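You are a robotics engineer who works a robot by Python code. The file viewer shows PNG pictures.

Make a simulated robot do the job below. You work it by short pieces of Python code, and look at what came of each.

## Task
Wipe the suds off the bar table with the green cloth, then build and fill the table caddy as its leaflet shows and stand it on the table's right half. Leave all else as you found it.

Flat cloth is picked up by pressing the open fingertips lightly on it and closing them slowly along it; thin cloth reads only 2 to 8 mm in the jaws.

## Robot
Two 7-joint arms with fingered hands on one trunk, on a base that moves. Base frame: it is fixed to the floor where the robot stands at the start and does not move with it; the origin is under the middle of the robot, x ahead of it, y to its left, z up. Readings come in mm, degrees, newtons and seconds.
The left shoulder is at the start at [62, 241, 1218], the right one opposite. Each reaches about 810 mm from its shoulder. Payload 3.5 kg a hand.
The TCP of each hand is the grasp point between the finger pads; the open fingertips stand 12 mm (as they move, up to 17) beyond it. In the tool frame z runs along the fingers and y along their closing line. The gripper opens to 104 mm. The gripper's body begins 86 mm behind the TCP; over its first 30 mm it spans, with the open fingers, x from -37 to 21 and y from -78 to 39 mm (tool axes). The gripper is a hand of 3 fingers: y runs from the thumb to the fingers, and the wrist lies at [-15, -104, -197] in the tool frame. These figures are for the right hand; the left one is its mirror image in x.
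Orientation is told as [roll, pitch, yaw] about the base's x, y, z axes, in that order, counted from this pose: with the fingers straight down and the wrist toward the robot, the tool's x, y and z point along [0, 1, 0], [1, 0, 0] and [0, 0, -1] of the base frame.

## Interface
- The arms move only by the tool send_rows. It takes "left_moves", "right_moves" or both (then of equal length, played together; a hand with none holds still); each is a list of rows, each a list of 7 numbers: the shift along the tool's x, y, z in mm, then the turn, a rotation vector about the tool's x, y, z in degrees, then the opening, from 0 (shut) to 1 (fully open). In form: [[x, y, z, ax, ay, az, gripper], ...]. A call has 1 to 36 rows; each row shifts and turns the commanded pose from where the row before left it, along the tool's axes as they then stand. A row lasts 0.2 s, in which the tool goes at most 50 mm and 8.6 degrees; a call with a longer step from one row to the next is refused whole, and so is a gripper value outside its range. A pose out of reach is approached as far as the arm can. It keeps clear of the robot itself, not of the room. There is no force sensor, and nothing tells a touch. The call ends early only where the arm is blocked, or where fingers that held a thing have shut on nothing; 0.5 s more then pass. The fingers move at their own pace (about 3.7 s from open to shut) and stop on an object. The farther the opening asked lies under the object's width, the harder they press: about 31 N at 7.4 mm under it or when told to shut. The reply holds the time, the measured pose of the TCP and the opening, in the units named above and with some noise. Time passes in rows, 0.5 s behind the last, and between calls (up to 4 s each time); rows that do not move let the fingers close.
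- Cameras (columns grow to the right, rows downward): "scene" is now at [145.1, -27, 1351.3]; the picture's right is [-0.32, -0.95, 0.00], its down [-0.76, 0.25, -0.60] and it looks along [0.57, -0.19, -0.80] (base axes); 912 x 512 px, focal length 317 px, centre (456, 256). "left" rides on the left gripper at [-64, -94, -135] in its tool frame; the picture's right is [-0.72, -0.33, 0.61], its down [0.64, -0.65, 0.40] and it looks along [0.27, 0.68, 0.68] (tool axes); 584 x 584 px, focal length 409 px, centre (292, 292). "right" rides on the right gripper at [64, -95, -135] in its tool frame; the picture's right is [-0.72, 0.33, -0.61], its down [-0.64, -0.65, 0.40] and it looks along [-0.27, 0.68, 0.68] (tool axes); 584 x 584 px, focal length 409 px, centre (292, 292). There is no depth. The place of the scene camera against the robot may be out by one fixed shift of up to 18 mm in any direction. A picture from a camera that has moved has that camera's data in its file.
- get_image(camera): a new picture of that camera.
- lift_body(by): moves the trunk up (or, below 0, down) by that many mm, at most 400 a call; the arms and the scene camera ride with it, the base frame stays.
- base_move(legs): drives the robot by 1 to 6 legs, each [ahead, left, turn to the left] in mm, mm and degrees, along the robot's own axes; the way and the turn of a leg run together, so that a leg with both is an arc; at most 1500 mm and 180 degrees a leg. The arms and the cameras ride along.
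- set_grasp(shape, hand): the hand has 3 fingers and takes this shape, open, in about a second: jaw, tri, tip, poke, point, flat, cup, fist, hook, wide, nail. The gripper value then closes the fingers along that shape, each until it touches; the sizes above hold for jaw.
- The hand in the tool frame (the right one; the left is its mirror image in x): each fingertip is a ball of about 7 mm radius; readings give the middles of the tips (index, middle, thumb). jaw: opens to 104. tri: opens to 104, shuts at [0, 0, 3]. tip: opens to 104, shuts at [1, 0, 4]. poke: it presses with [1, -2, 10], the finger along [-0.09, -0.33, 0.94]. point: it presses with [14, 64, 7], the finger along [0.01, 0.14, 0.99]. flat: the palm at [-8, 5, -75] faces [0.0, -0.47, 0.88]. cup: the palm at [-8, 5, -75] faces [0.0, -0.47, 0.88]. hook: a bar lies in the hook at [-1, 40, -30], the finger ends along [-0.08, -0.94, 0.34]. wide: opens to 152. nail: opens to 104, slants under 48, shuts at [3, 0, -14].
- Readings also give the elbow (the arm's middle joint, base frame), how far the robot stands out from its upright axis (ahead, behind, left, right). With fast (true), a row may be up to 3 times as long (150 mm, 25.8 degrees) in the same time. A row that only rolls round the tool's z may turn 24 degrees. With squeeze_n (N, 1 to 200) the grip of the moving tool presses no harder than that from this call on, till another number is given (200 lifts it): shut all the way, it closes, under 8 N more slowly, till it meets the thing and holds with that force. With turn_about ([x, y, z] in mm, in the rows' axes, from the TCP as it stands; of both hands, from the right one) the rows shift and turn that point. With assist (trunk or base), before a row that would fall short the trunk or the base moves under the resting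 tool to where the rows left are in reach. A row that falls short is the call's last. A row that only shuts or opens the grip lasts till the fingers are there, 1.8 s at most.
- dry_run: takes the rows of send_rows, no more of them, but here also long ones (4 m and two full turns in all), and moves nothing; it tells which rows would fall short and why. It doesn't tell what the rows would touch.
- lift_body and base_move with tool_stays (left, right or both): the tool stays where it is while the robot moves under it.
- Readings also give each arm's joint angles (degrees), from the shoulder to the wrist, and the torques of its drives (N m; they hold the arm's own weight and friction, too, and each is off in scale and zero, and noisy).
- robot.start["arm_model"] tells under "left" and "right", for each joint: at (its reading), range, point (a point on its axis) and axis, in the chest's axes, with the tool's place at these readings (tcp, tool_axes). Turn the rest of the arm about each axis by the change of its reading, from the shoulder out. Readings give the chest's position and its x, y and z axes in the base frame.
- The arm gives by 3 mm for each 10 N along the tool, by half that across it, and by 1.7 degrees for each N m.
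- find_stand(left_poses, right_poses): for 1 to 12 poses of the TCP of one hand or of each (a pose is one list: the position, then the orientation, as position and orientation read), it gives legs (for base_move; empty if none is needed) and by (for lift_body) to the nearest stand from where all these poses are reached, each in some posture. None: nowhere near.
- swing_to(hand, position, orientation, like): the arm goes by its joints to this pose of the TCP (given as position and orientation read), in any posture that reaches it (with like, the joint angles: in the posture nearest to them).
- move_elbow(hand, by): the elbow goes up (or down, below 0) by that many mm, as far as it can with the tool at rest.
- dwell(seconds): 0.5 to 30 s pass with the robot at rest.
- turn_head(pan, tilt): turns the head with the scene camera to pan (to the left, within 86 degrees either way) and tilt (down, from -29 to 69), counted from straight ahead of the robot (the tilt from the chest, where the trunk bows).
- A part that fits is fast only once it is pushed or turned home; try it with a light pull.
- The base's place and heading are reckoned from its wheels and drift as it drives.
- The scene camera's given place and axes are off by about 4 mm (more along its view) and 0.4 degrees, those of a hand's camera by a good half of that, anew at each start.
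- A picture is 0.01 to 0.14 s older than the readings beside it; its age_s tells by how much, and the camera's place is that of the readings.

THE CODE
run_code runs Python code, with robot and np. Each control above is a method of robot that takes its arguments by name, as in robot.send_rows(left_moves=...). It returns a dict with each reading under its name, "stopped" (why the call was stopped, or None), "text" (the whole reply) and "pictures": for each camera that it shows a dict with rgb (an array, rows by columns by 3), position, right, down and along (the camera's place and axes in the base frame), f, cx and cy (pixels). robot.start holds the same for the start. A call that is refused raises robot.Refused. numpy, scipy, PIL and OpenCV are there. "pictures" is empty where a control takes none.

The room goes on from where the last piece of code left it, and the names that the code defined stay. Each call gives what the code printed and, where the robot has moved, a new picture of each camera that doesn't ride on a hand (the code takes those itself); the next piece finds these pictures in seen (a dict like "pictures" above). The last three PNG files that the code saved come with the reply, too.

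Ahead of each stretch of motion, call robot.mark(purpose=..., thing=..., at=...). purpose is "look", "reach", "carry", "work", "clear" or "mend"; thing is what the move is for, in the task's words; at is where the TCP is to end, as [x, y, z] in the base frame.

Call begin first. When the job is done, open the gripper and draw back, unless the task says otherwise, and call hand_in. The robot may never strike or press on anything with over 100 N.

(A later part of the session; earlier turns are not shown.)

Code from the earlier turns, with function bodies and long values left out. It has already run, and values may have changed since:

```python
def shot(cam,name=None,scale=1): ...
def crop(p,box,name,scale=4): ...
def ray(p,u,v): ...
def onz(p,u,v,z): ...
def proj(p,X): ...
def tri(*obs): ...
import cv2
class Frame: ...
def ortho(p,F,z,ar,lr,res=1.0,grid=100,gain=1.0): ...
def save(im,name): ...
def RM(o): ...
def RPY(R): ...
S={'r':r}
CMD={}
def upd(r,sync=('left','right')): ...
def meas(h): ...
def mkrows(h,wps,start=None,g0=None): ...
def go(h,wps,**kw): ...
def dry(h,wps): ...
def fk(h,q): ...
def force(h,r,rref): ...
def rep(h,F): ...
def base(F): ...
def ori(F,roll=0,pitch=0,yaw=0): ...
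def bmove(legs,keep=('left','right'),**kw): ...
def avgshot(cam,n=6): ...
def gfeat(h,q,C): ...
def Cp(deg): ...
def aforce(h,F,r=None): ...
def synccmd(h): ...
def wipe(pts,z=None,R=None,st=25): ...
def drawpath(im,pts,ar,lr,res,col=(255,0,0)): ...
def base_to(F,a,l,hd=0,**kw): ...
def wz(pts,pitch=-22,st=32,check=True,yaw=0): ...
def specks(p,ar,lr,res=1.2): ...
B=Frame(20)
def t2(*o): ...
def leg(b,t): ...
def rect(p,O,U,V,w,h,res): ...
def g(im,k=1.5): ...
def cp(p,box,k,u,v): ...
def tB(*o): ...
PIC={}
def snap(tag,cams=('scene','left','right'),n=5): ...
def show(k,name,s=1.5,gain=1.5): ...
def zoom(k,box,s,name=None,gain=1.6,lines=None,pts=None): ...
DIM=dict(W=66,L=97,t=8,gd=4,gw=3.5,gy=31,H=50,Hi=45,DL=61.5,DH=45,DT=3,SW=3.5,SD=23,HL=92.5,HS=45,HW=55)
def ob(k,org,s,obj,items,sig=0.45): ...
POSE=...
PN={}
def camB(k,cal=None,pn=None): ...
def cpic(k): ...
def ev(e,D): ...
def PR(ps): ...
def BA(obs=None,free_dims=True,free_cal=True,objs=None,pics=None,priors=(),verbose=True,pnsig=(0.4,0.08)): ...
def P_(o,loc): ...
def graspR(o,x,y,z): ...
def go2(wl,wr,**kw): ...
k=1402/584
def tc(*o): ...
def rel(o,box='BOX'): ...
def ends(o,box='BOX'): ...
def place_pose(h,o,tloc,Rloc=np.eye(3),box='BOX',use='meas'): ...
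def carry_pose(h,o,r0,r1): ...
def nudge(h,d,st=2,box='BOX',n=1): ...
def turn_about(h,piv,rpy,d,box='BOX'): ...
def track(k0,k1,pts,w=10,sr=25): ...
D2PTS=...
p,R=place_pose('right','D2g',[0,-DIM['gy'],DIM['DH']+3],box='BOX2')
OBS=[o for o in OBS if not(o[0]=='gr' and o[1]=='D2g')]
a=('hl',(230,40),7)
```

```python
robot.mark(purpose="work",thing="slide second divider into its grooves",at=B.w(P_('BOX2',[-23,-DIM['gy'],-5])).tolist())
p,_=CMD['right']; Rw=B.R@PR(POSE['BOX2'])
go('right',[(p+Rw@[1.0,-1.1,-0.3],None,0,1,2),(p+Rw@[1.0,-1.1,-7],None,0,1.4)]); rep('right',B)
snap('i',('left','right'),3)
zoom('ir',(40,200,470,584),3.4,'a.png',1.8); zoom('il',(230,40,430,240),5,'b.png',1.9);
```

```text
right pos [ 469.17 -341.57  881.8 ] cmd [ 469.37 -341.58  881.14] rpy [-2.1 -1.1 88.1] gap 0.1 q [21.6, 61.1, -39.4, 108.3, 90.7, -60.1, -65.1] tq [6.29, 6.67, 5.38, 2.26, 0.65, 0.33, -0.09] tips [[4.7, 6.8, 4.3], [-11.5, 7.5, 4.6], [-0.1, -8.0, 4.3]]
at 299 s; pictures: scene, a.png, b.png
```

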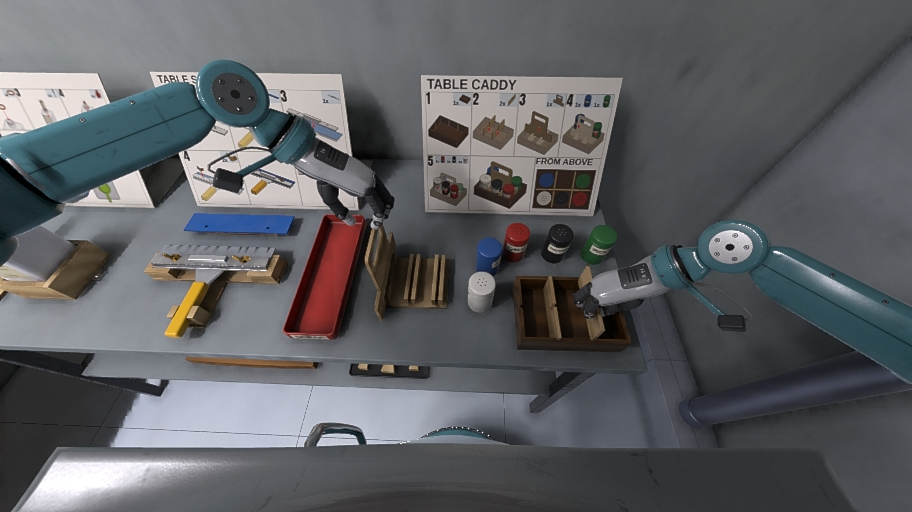

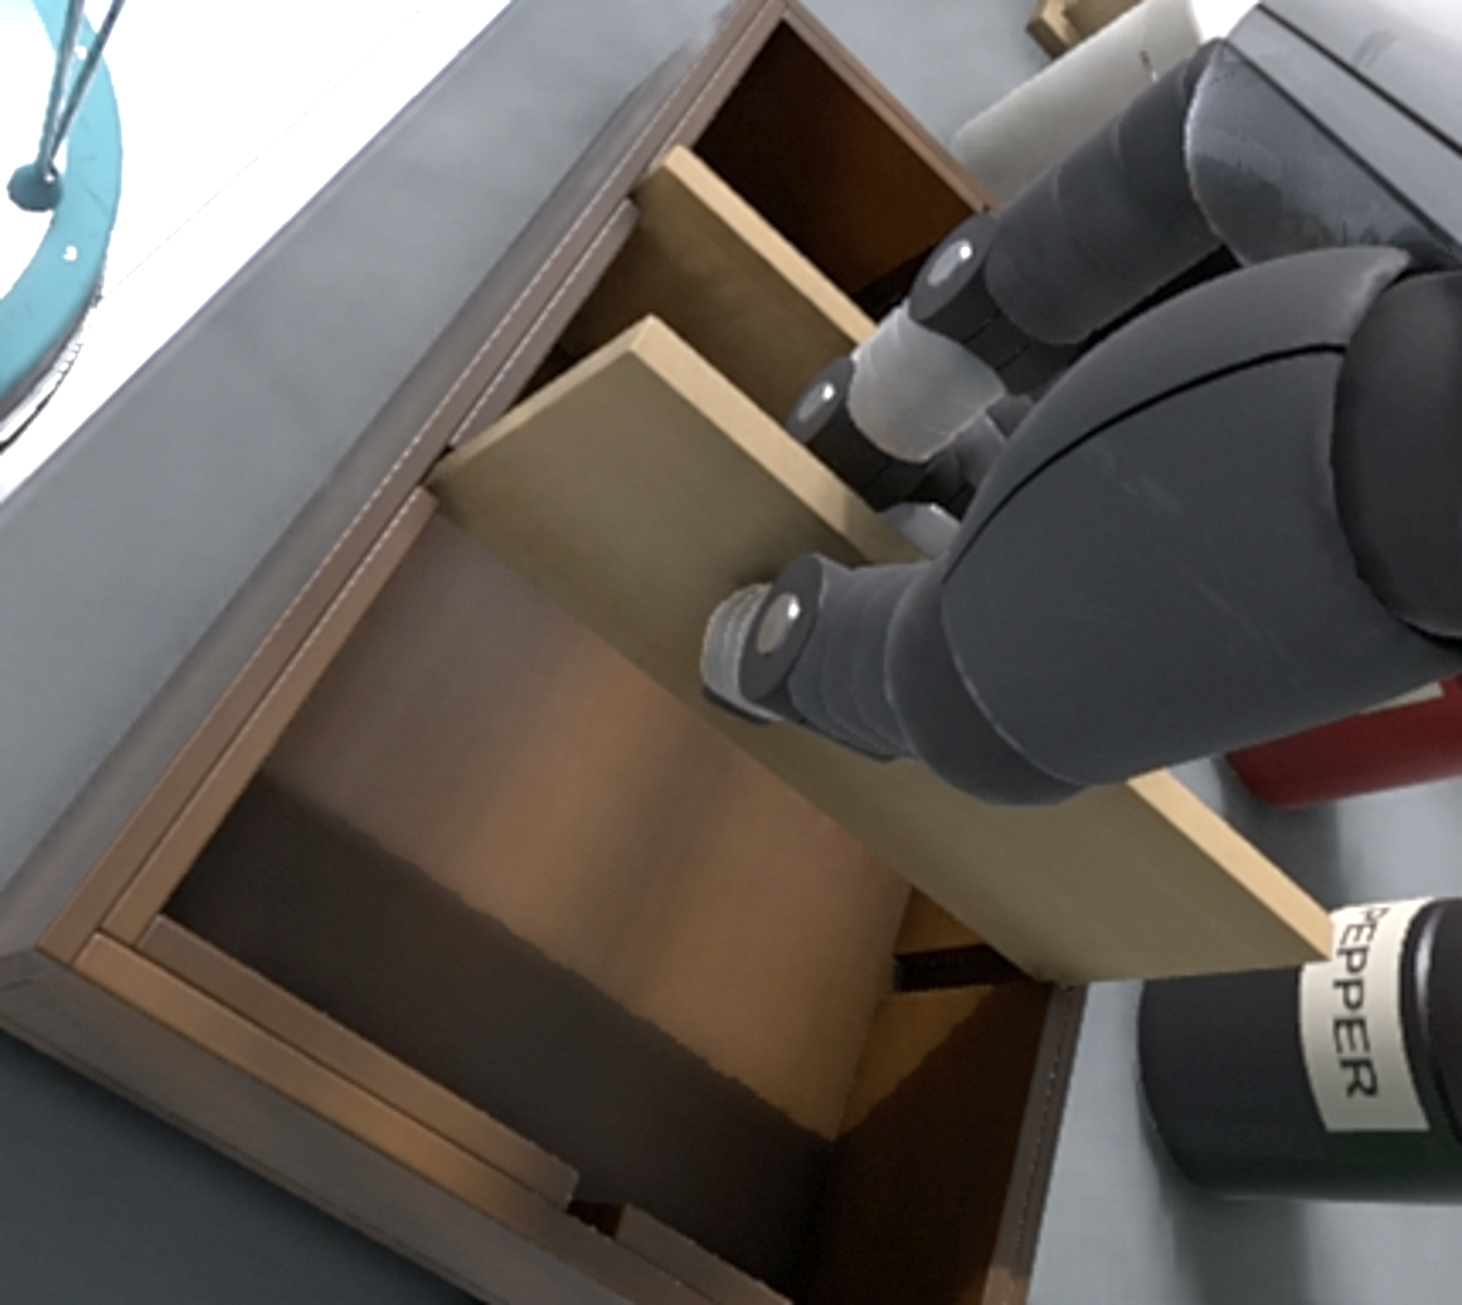

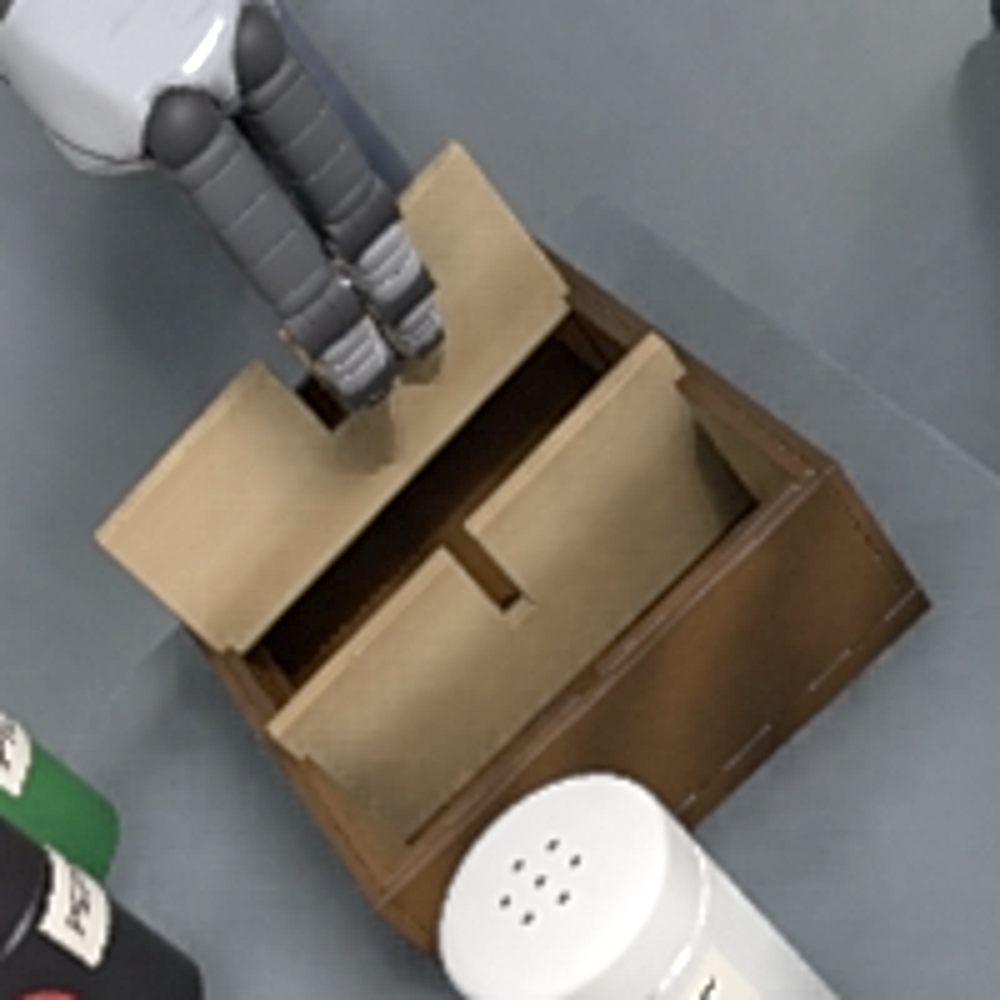

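```python
rI=S['r']
def fr_(h,ref): 
    f=B.l(force(h,S['r'],ref)); print(B.l(S['r'][h+'_position']),B.l(CMD[h][0]),'F',f,S['r'][h+'_fingertips']); return f
nudge('right',[0,0,-33],3.5,'BOX2'); f=fr_('right',rI)
rI=S['r'] if np.linalg.norm(f)<3 else rI
for i in range(4):
    if np.linalg.norm(f)>12: break
    nudge('right',[0,0,-6 if i==0 else -2.5],2,'BOX2'); f=fr_('right',rI)
snap('j',('left','right'),2)
dz=S['r']['right_position'][2]+1.5-CMD['right'][0][2]
nudge('right',[0,0,dz],2,'BOX2'); fr_('right',rI)
snap('k',('left','right'),2)
save(np.vstack([np.hstack([zoom(kk,(150,250,290,390),5,gain=2) for kk in ('jr','kr')]),np.hstack([zoom(kk,(260,80,400,220),5,gain=2) for kk in ('jl','kl')])]),'a.png')
print(track('jr','kr',[(228,297),(200,318),(110,440),(250,490)],w=7,sr=10))
```

```text
[ 469.62 -342.37  848.4 ] [ 469.34 -341.64  848.14] F [-0.18 -0.3   1.79] [[4.7, 6.8, 4.3], [-11.5, 7.5, 4.6], [-0.1, -8.0, 4.3]]
[ 470.27 -342.07  844.4 ] [ 469.34 -341.65  842.14] F [0.58 0.66 1.03] [[4.7, 6.8, 4.3], [-11.5, 7.5, 4.6], [-0.1, -7.2, 2.8]]
[ 469.4  -341.22  843.8 ] [ 469.34 -341.66  839.64] F [-0.73 -0.39  5.52] [[4.7, 6.8, 4.3], [-11.5, 7.5, 4.6], [-0.1, -7.2, 2.8]]
[ 470.33 -341.03  841.6 ] [ 469.33 -341.66  837.14] F [-0.71 -1.04  7.37] [[4.7, 6.8, 4.3], [-11.5, 7.5, 4.6], [1.4, -8.5, 3.1]]
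[ 471.02 -341.17  838.7 ] [ 469.33 -341.67  834.64] F [ 0.13 -1.32  7.95] [[5.8, 6.9, 4.4], [-11.5, 7.5, 4.6], [0.5, -8.2, 4.2]]
[ 469.52 -341.48  839.8 ] [ 469.34 -341.66  840.2 ] F [ 0.39  0.11 -0.45] [[5.8, 6.9, 4.4], [-11.5, 7.5, 4.6], [0.5, -8.2, 4.2]]
[[-0.23  1.56  0.87]
 [-3.01  8.02  1.  ]
 [ 5.07 -2.97  0.97]
 [-4.91 -0.13  0.84]]
at 305 s; pictures: scene, a.png
```

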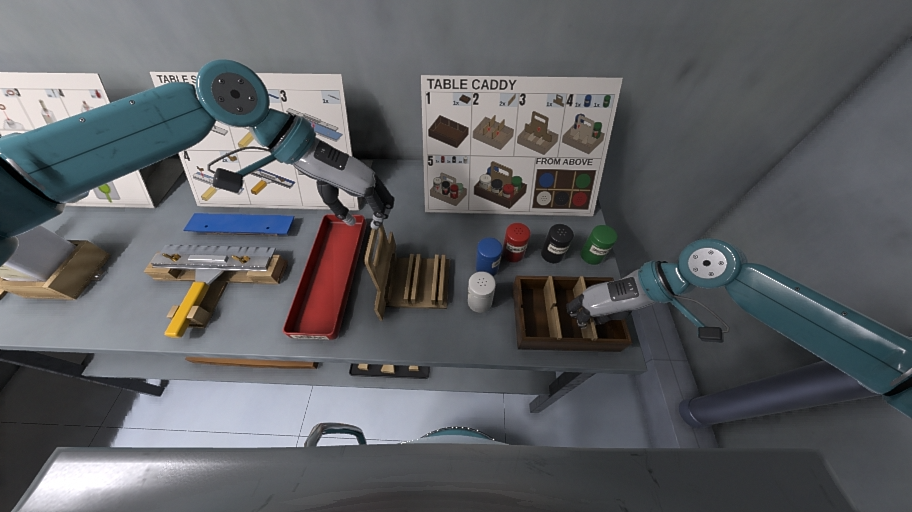

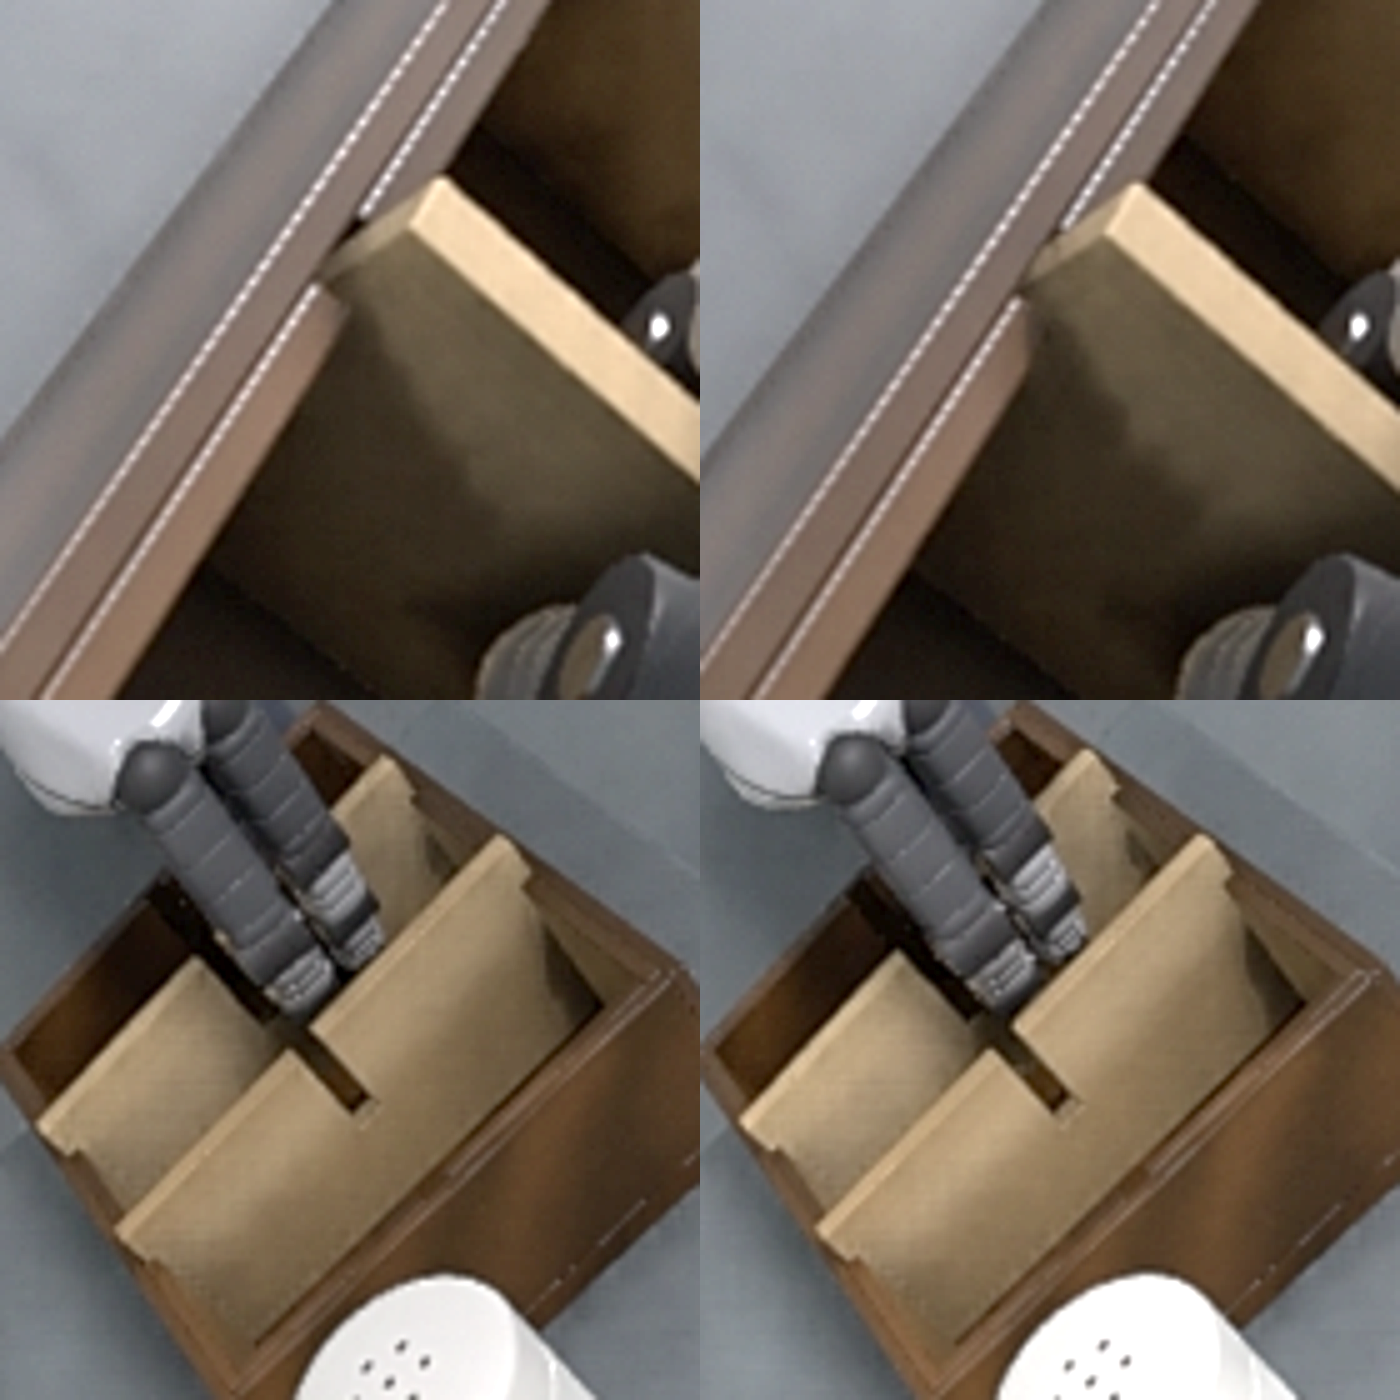

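```python
robot.mark(purpose="clear",thing="second divider",at=B.w([520,-500,960]).tolist())
go('right',[(CMD['right'][0]+[0,0,-1.5],None,0.17,10,1),(None,None,0.17,10,3)])
p,R=CMD['right']
go('right',[(p+[0,0,38],None,0.2,12),(B.w([500,-440,945]),ori(B,yaw=70),0.5,25),(B.w([520,-490,955]),ori(B,yaw=62),0.62,20)]); rep('right',B)
snap('m')
def onplate(kk,o,u,v,y):
    oo,d=ray(cpic(kk),u,v); R=PR(POSE[o]); oo=R.T@(oo-POSE[o][:3]); d=R.T@d; return oo+d*(y-oo[1])/d[1]
for u,v in ((1000,272),(850,115),(900,320),(790,428),(690,270),(1000,500)): print(onplate('Cr','HP',210+u/5,30+v/5,-2.8))
for u,v in ((900,890),(950,932),(950,950)): print(onplate('gl','HP',u/k,v/k,2.8))
show('mr','a.png',2.4,1.8); zoom('ml',(230,40,430,240),7,'b.png',1.9)
hp=P_('HP',[0,0,148]); Rh=ori(B,yaw=-92.2); Rh2=ori(B,yaw=-7)
print(dry('left',[(B.w(hp),Rh,0.2,50),(B.w(hp+[0,0,95]),Rh,0.2,50),(B.w([493,-312,1050]),Rh2,0.2,50),(B.w([493,-312,950]),Rh2,0.2,50)]))
```

```text
right pos [ 519.25 -488.45  957.6 ] cmd [ 520. -490.  955.] rpy [ 0.1 -0.1 62.2] gap 63.9 q [18.6, 77.0, -26.2, 96.9, 108.4, -58.7, -61.3] tq [6.36, 9.11, 6.07, 0.91, 0.41, 0.29, -0.05] tips [[6.7, 39.6, 4.0], [-10.6, 39.4, 3.9], [-0.8, -40.9, 2.4]]
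[  2.85  -2.8  158.94]
[-37.81  -2.8  158.55]
[ -3.63  -2.8  140.59]
[ -2.89  -2.8  111.58]
[-39.45  -2.8  119.99]
[ 38.67  -2.8  130.27]
[-20.27   2.8  167.22]
[-17.17   2.8  139.63]
[-13.15   2.8  132.52]
left hand would fall short: row 16 (row 16: joint 2 at its end (1 is at the shoulder); short by 8.0 mm and 2.0 degrees; no clear posture reaches the last pose from here; it does with the base -71.0 mm ahead and -71.0 to the left; it does with the tool turned by [-8.0, -13.0, 0.0] degrees about the base axes; with assist the robot looks for a place from which the rows are in reach)
left fingertips at the last pose, as now bent (base frame): [[590.0, -125.0, 946.0], [586.0, -109.0, 946.0], [549.0, -129.0, 947.0]]
at 309 s; pictures: scene, a.png, b.png
```

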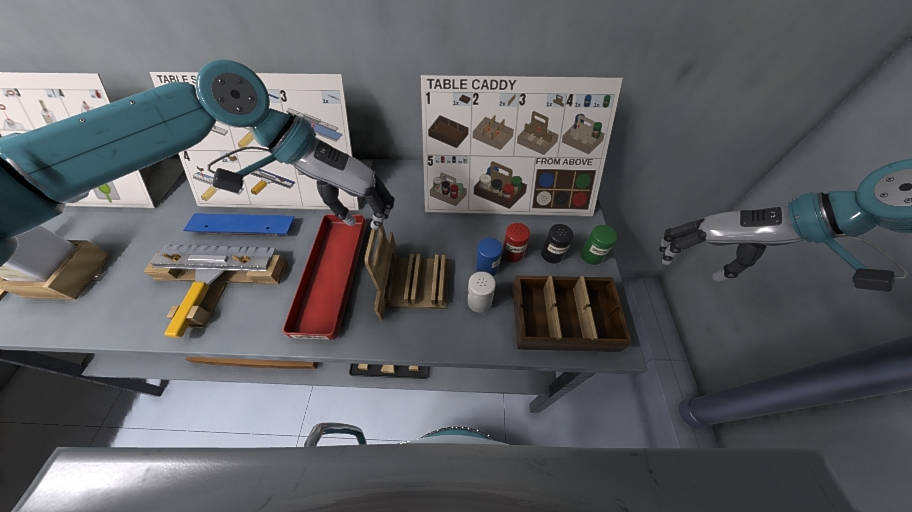

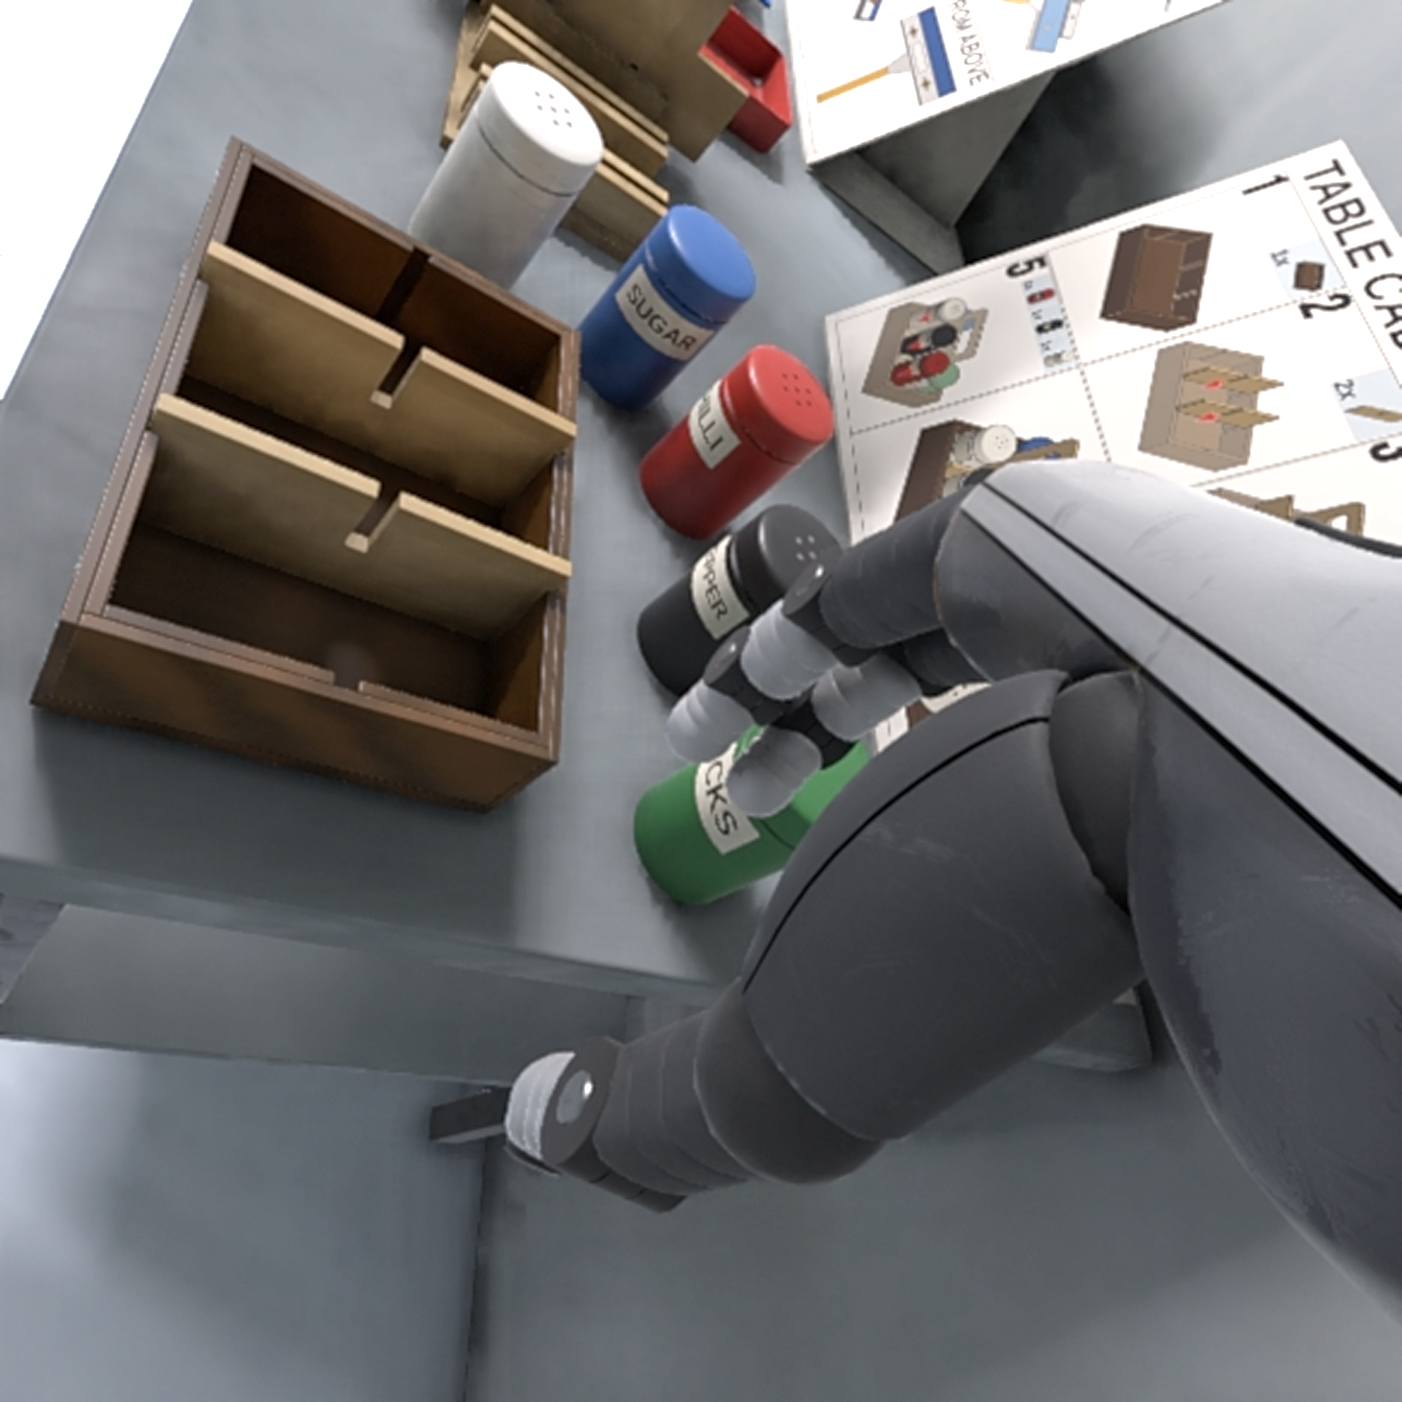

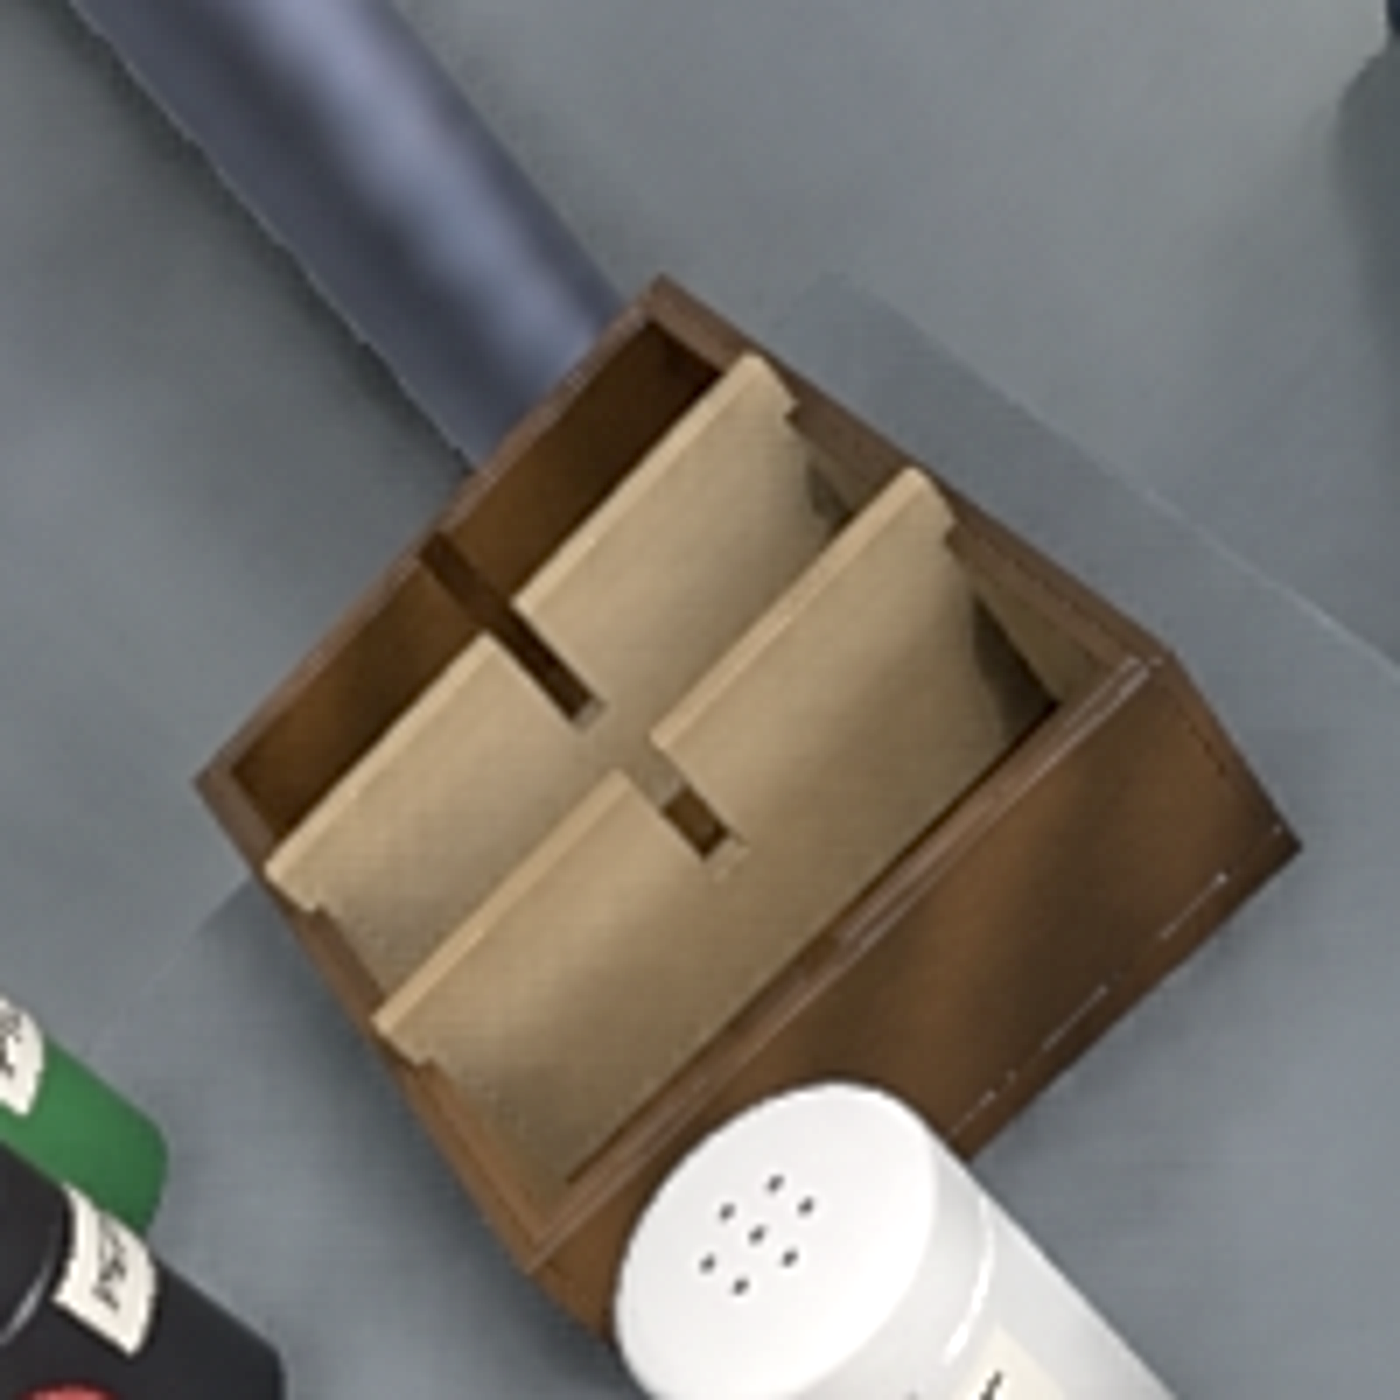

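```python
def toolines(kk,h,segs):
    r=PIC[kk]['r']; p=B.l(r[h+'_position']); R=B.R.T@RM(r[h+'_orientation'])
    return [(p+R@np.array(a_,float),p+R@np.array(b_,float),c) for a_,b_,c in segs]
segs=[((x,0,0),(x,0,-55),c) for x,c in ((0,(255,0,0)),(20,(0,255,0)),(-20,(0,128,255)))]
i1=zoom(cpic('ms'),(290,135,400,245),7,lines=toolines('ms','left',segs))
i2=zoom(cpic('Pl'),(180,170,350,340),770/170,lines=toolines('Pl','right',segs))
i3=zoom(cpic('al'),(0,20,220,240),3.5,lines=toolines('al','right',segs))
i4=zoom(cpic('Gs'),(390,175,500,285),7,lines=toolines('Gs','right',segs))
save(np.vstack([np.hstack([i1,i2[:770,:770]]),np.hstack([i3,i4])]),'a.png')
a=('mr',(0,0),k)
ob(*a,'BOX3',[('-W,L,0',233,135),('-W+t,L-t,0',253,164),('-W,-L,0',59,621),('W,-L,0',557,762),('W,L,0',580,331),('-W,-L,-H',30,704),('W,-L,-H',485,812),('-gw,L-t,0',414,252),('gw,L-t,0',432,262),('-gw,-L+t,0',336,673),('gw,-L+t,0',362,680)],0.6)
ob(*a,'D1m',[('-DL,-DT,0',206,252),('-DL,DT,0',210,239),('-SW,-DT,0',401,351),('SW,-DT,0',420,360),('SW,DT,0',424,346),('DL,-DT,0',574,438),('SW,-DT,-SD',389,408)],0.6)
ob(*a,'D2m',[('-DL,-DT,0',154,408),('-DL,DT,0',160,392),('-SW,-DT,0',376,499),('SW,-DT,0',399,508),('SW,DT,0',402,492),('DL,-DT,0',570,579),('SW,-DT,-SD',366,552)],0.6)
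ob(*a,'white',[('',553,108)],0.3);ob(*a,'red',[('',798,390)],0.3)
a=('ml',(230,40),7)
ob(*a,'BOX3',[('-W,L,0',1168,649),('-W,L,-H',1305,846),('W,L,0',519,1277),('-W,-L,0',660,270),('W,-L,0',190,783)],0.3)
ob(*a,'D1m',[('-DL,DT,0',924,475),('DL,DT,0',377,1033),('-SW,DT,0',654,746),('SW,DT,0',626,777)]); ob(*a,'D2m',[('-DL,DT,0',762,359),('DL,DT,0',268,876),('-SW,DT,0',518,606),('SW,DT,0',491,637)]); ob(*a,'white',[('',757,1234)],0.2)
POSE['BOX3']=POSE['BOX2'].copy(); POSE['D1m']=POSE['D1in'].copy(); POSE['D2m']=POSE['D1in']+[0,-62,0,0,0,0]; PN['ml']=PN['hl'].copy()
BA(obs=[o for o in OBS if o[0] in('ml','mr')],objs=['BOX3','D1m','D2m'],free_dims=False,free_cal=False); print(rel('D1m','BOX3')[0],rel('D2m','BOX3')[0])
print('pipe',onz(cpic('ms'),690,413,100))
```

```text
rms px 0.3679912200178518
P BOX3 [ 493.83 -311.76  849.98    0.07    0.01   -1.56] +- [0.22 0.3  0.29 0.08 0.08 0.08]
P D1m [ 493.61 -280.93  860.3     1.71    0.09   -1.74] +- [0.24 0.38 0.31 1.61 0.29 0.36]
P D2m [ 492.37 -344.25  860.55    1.54   -0.23   -1.88] +- [0.26 0.38 0.35 1.32 0.31 0.33]
N ml [ 0.5  -0.9   0.13  0.15  0.08  0.02] +- [0.39 0.5  0.38 0.07 0.06 0.07]
N mr [ 0.3  -0.5  -0.1   0.08  0.04  0.05] +- [0.35 0.41 0.33 0.05 0.05 0.07]
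[-1.05 30.82 10.28] [ -0.57 -32.51  10.61]
pipe [ 412.84 -960.12  100.  ]
at 309 s; pictures: a.png
```

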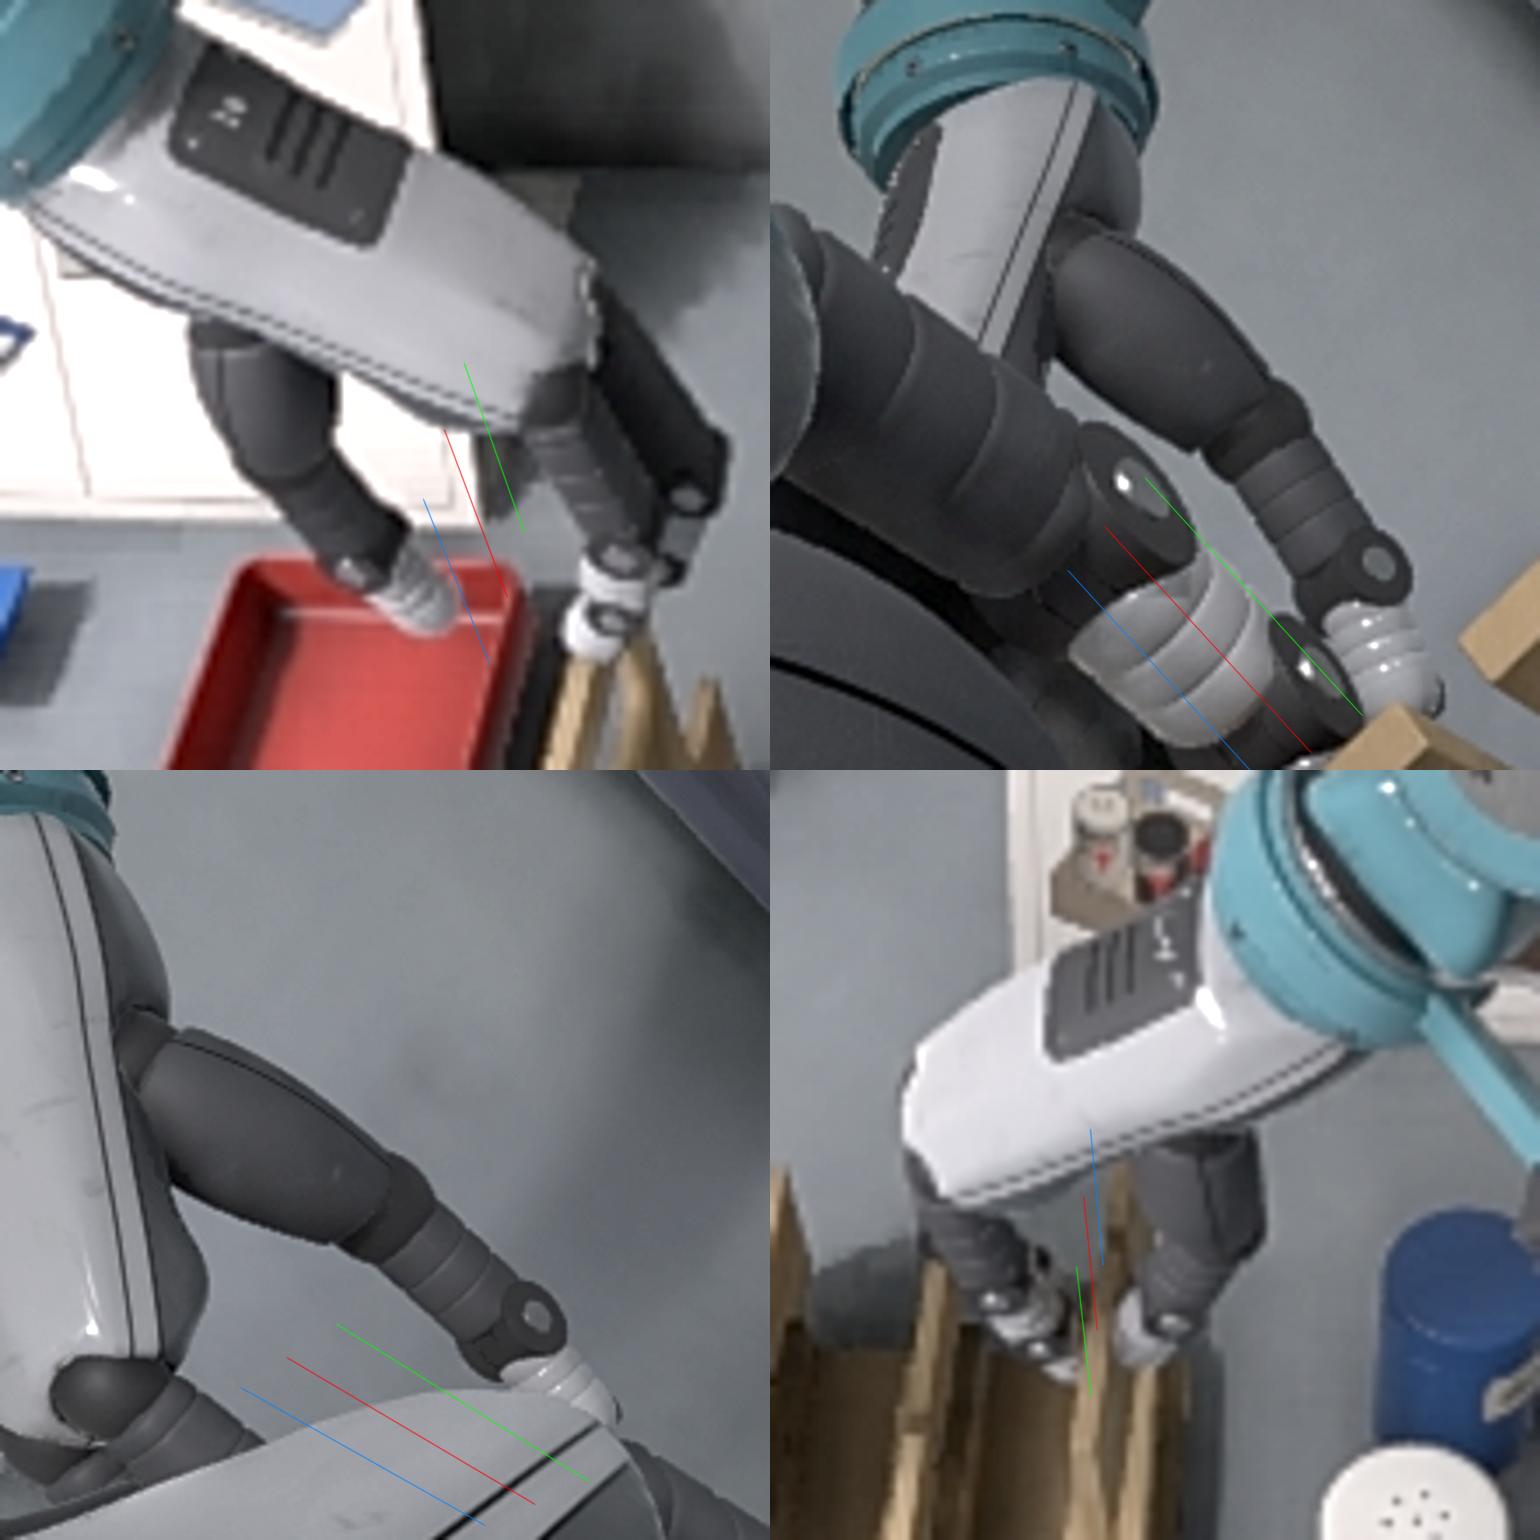

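```python
hp=P_('HP',[0,0,101]); Rh=ori(B,yaw=-90+POSE['HP'][5]-2)
robot.mark(purpose="reach",thing="handle plate",at=B.w(hp).tolist())
go('left',[(B.w(hp+[0,0,60]),Rh,0.24,20),(B.w(hp),Rh,0.22,14)]); rep('left',B); print(aforce('left',B))
snap('n',('left',),2)
go('left',[(None,None,0.0,10,1),(None,None,0,10,3)],squeeze_n=10); rep('left',B)
robot.mark(purpose="carry",thing="handle plate",at=B.w(P_('BOX3',[0,0,61])).tolist())
go('left',[(B.w(hp+[0,0,14]),None,0,5)]); rep('left',B)
snap('o',('left',),2)
save(g(np.hstack([cv2.resize(PIC[kk]['rgb'],None,fx=1.4,fy=1.4) for kk in ('nl','ol')])),'a.png')
```

```text
left pos [576.55  56.09 910.8 ] cmd [577.25  53.37 910.5 ] rpy [  0.3   0.3 -94. ] gap 24.3 q [66.5, 41.4, -80.3, 85.8, 102.1, -58.1, -61.9] tq [11.92, 1.84, 7.61, 1.9, 0.37, 0.18, -0.01] tips [[-5.8, 19.0, 3.6], [10.8, 19.2, 4.3], [0.2, -20.6, 3.3]]
[-0.19  0.07 -0.73]
left pos [576.61  55.96 910.7 ] cmd [577.25  53.37 910.5 ] rpy [  0.3   0.3 -94. ] gap 2.7 q [66.5, 41.4, -80.3, 85.8, 102.1, -58.1, -61.8] tq [12.56, 1.46, 8.14, 1.6, 0.47, 0.13, -0.03] tips [[-6.1, 8.5, 3.7], [12.2, 8.0, 3.6], [-0.8, -7.8, 3.2]]
left pos [576.76  54.31 925.1 ] cmd [577.25  53.37 924.5 ] rpy [  0.3   0.3 -94. ] gap 2.7 q [67.7, 41.8, -79.7, 87.0, 102.2, -59.3, -60.3] tq [12.98, 2.17, 8.38, 1.86, 0.53, 0.1, 0.0] tips [[-6.1, 8.5, 3.7], [12.2, 8.0, 3.6], [-0.8, -7.8, 3.2]]
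at 314 s; pictures: scene, a.png
```

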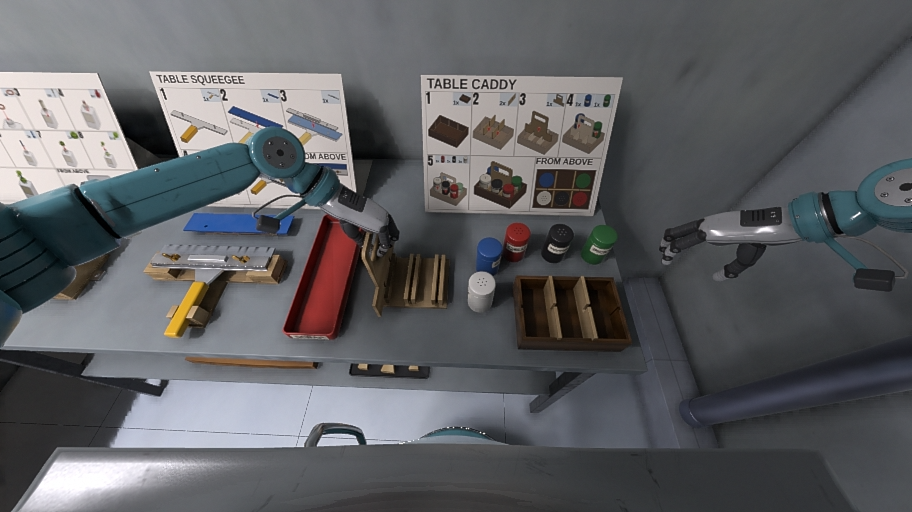

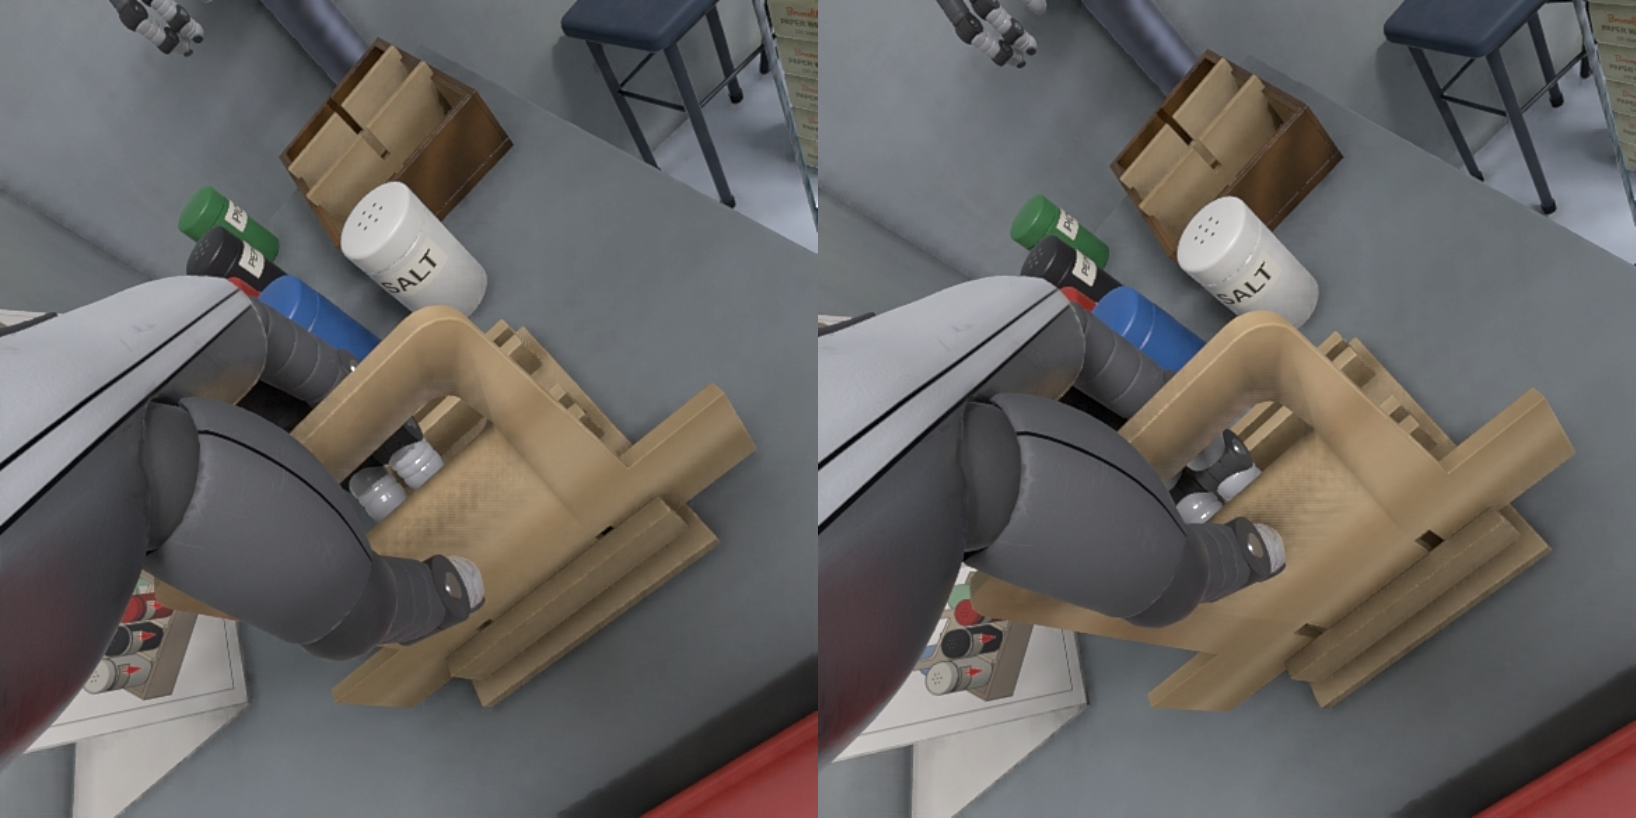

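```python
go('left',[(B.w(hp+[0,0,32]),None,0,7),(B.w([565,35,1006]),ori(B,yaw=-88),0,14)]); rep('left',B)
base_to(B,48,-185,0,tool_stays='right'); synccmd('left'); synccmd('right'); rep('left',B)
tp=P_('BOX3',[0,0,101+10.5+16]); Rh2=ori(B,yaw=POSE['BOX3'][5]-4)
w=[(B.w([500,-285,1006]),Rh2,0,16),(B.w(tp+[0,0,10]),None,0,11),(B.w(tp),None,0,5)]
t=dry('left',w+[(B.w(tp-[0,0,80]),None,0,40)]); print(t)
if t.startswith('every'):
    go('left',w); rep('left',B); snap('p')
    zoom('pl',(184,200,584,584),3.5,'a.png',2); zoom('pr',(0,0,330,360),4,'b.png',1.8)
```

```text
left pos [ 565.29   36.25 1006.1 ] cmd [ 565.   35. 1006.] rpy [  0.3   0.  -88.2] gap 2.2 q [75.9, 45.6, -78.9, 99.8, 100.4, -60.4, -41.7] tq [12.27, 1.48, 9.11, 1.04, 0.5, 0.22, -0.06] tips [[-6.1, 8.5, 3.7], [12.2, 8.0, 3.6], [-0.8, -7.8, 3.2]]
base [  42.78 -185.95    0.1 ] 318.7
left pos [ 492.5   -59.64 1005.9 ] cmd [ 493.5   -60.22 1005.66] rpy [  0.2  -0.1 -88.2] gap 2.2 q [75.6, 45.4, -78.9, 99.5, 100.4, -60.3, -41.9] tq [12.71, 0.87, 8.94, 0.96, 0.5, 0.21, -0.01] tips [[-6.1, 8.5, 3.7], [10.9, 8.0, 3.1], [-0.8, -7.8, 3.2]]
every row is in reach
left fingertips at the last pose, as now bent (base frame): [[579.0, -128.0, 894.0], [575.0, -111.0, 894.0], [562.0, -126.0, 895.0]]
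left pos [ 493.75 -311.46  977.3 ] cmd [ 493.84 -311.92  977.48] rpy [ 0.  -0.1 -5.6] gap 3.0 q [74.5, -6.2, -89.7, 86.0, 33.2, -88.5, 86.4] tq [12.06, -2.14, 7.83, 1.69, -0.68, 0.07, -0.03] tips [[-6.1, 8.5, 3.7], [11.1, 8.0, 3.1], [-0.1, -9.1, 3.5]]
at 323 s; pictures: scene, a.png, b.png
```

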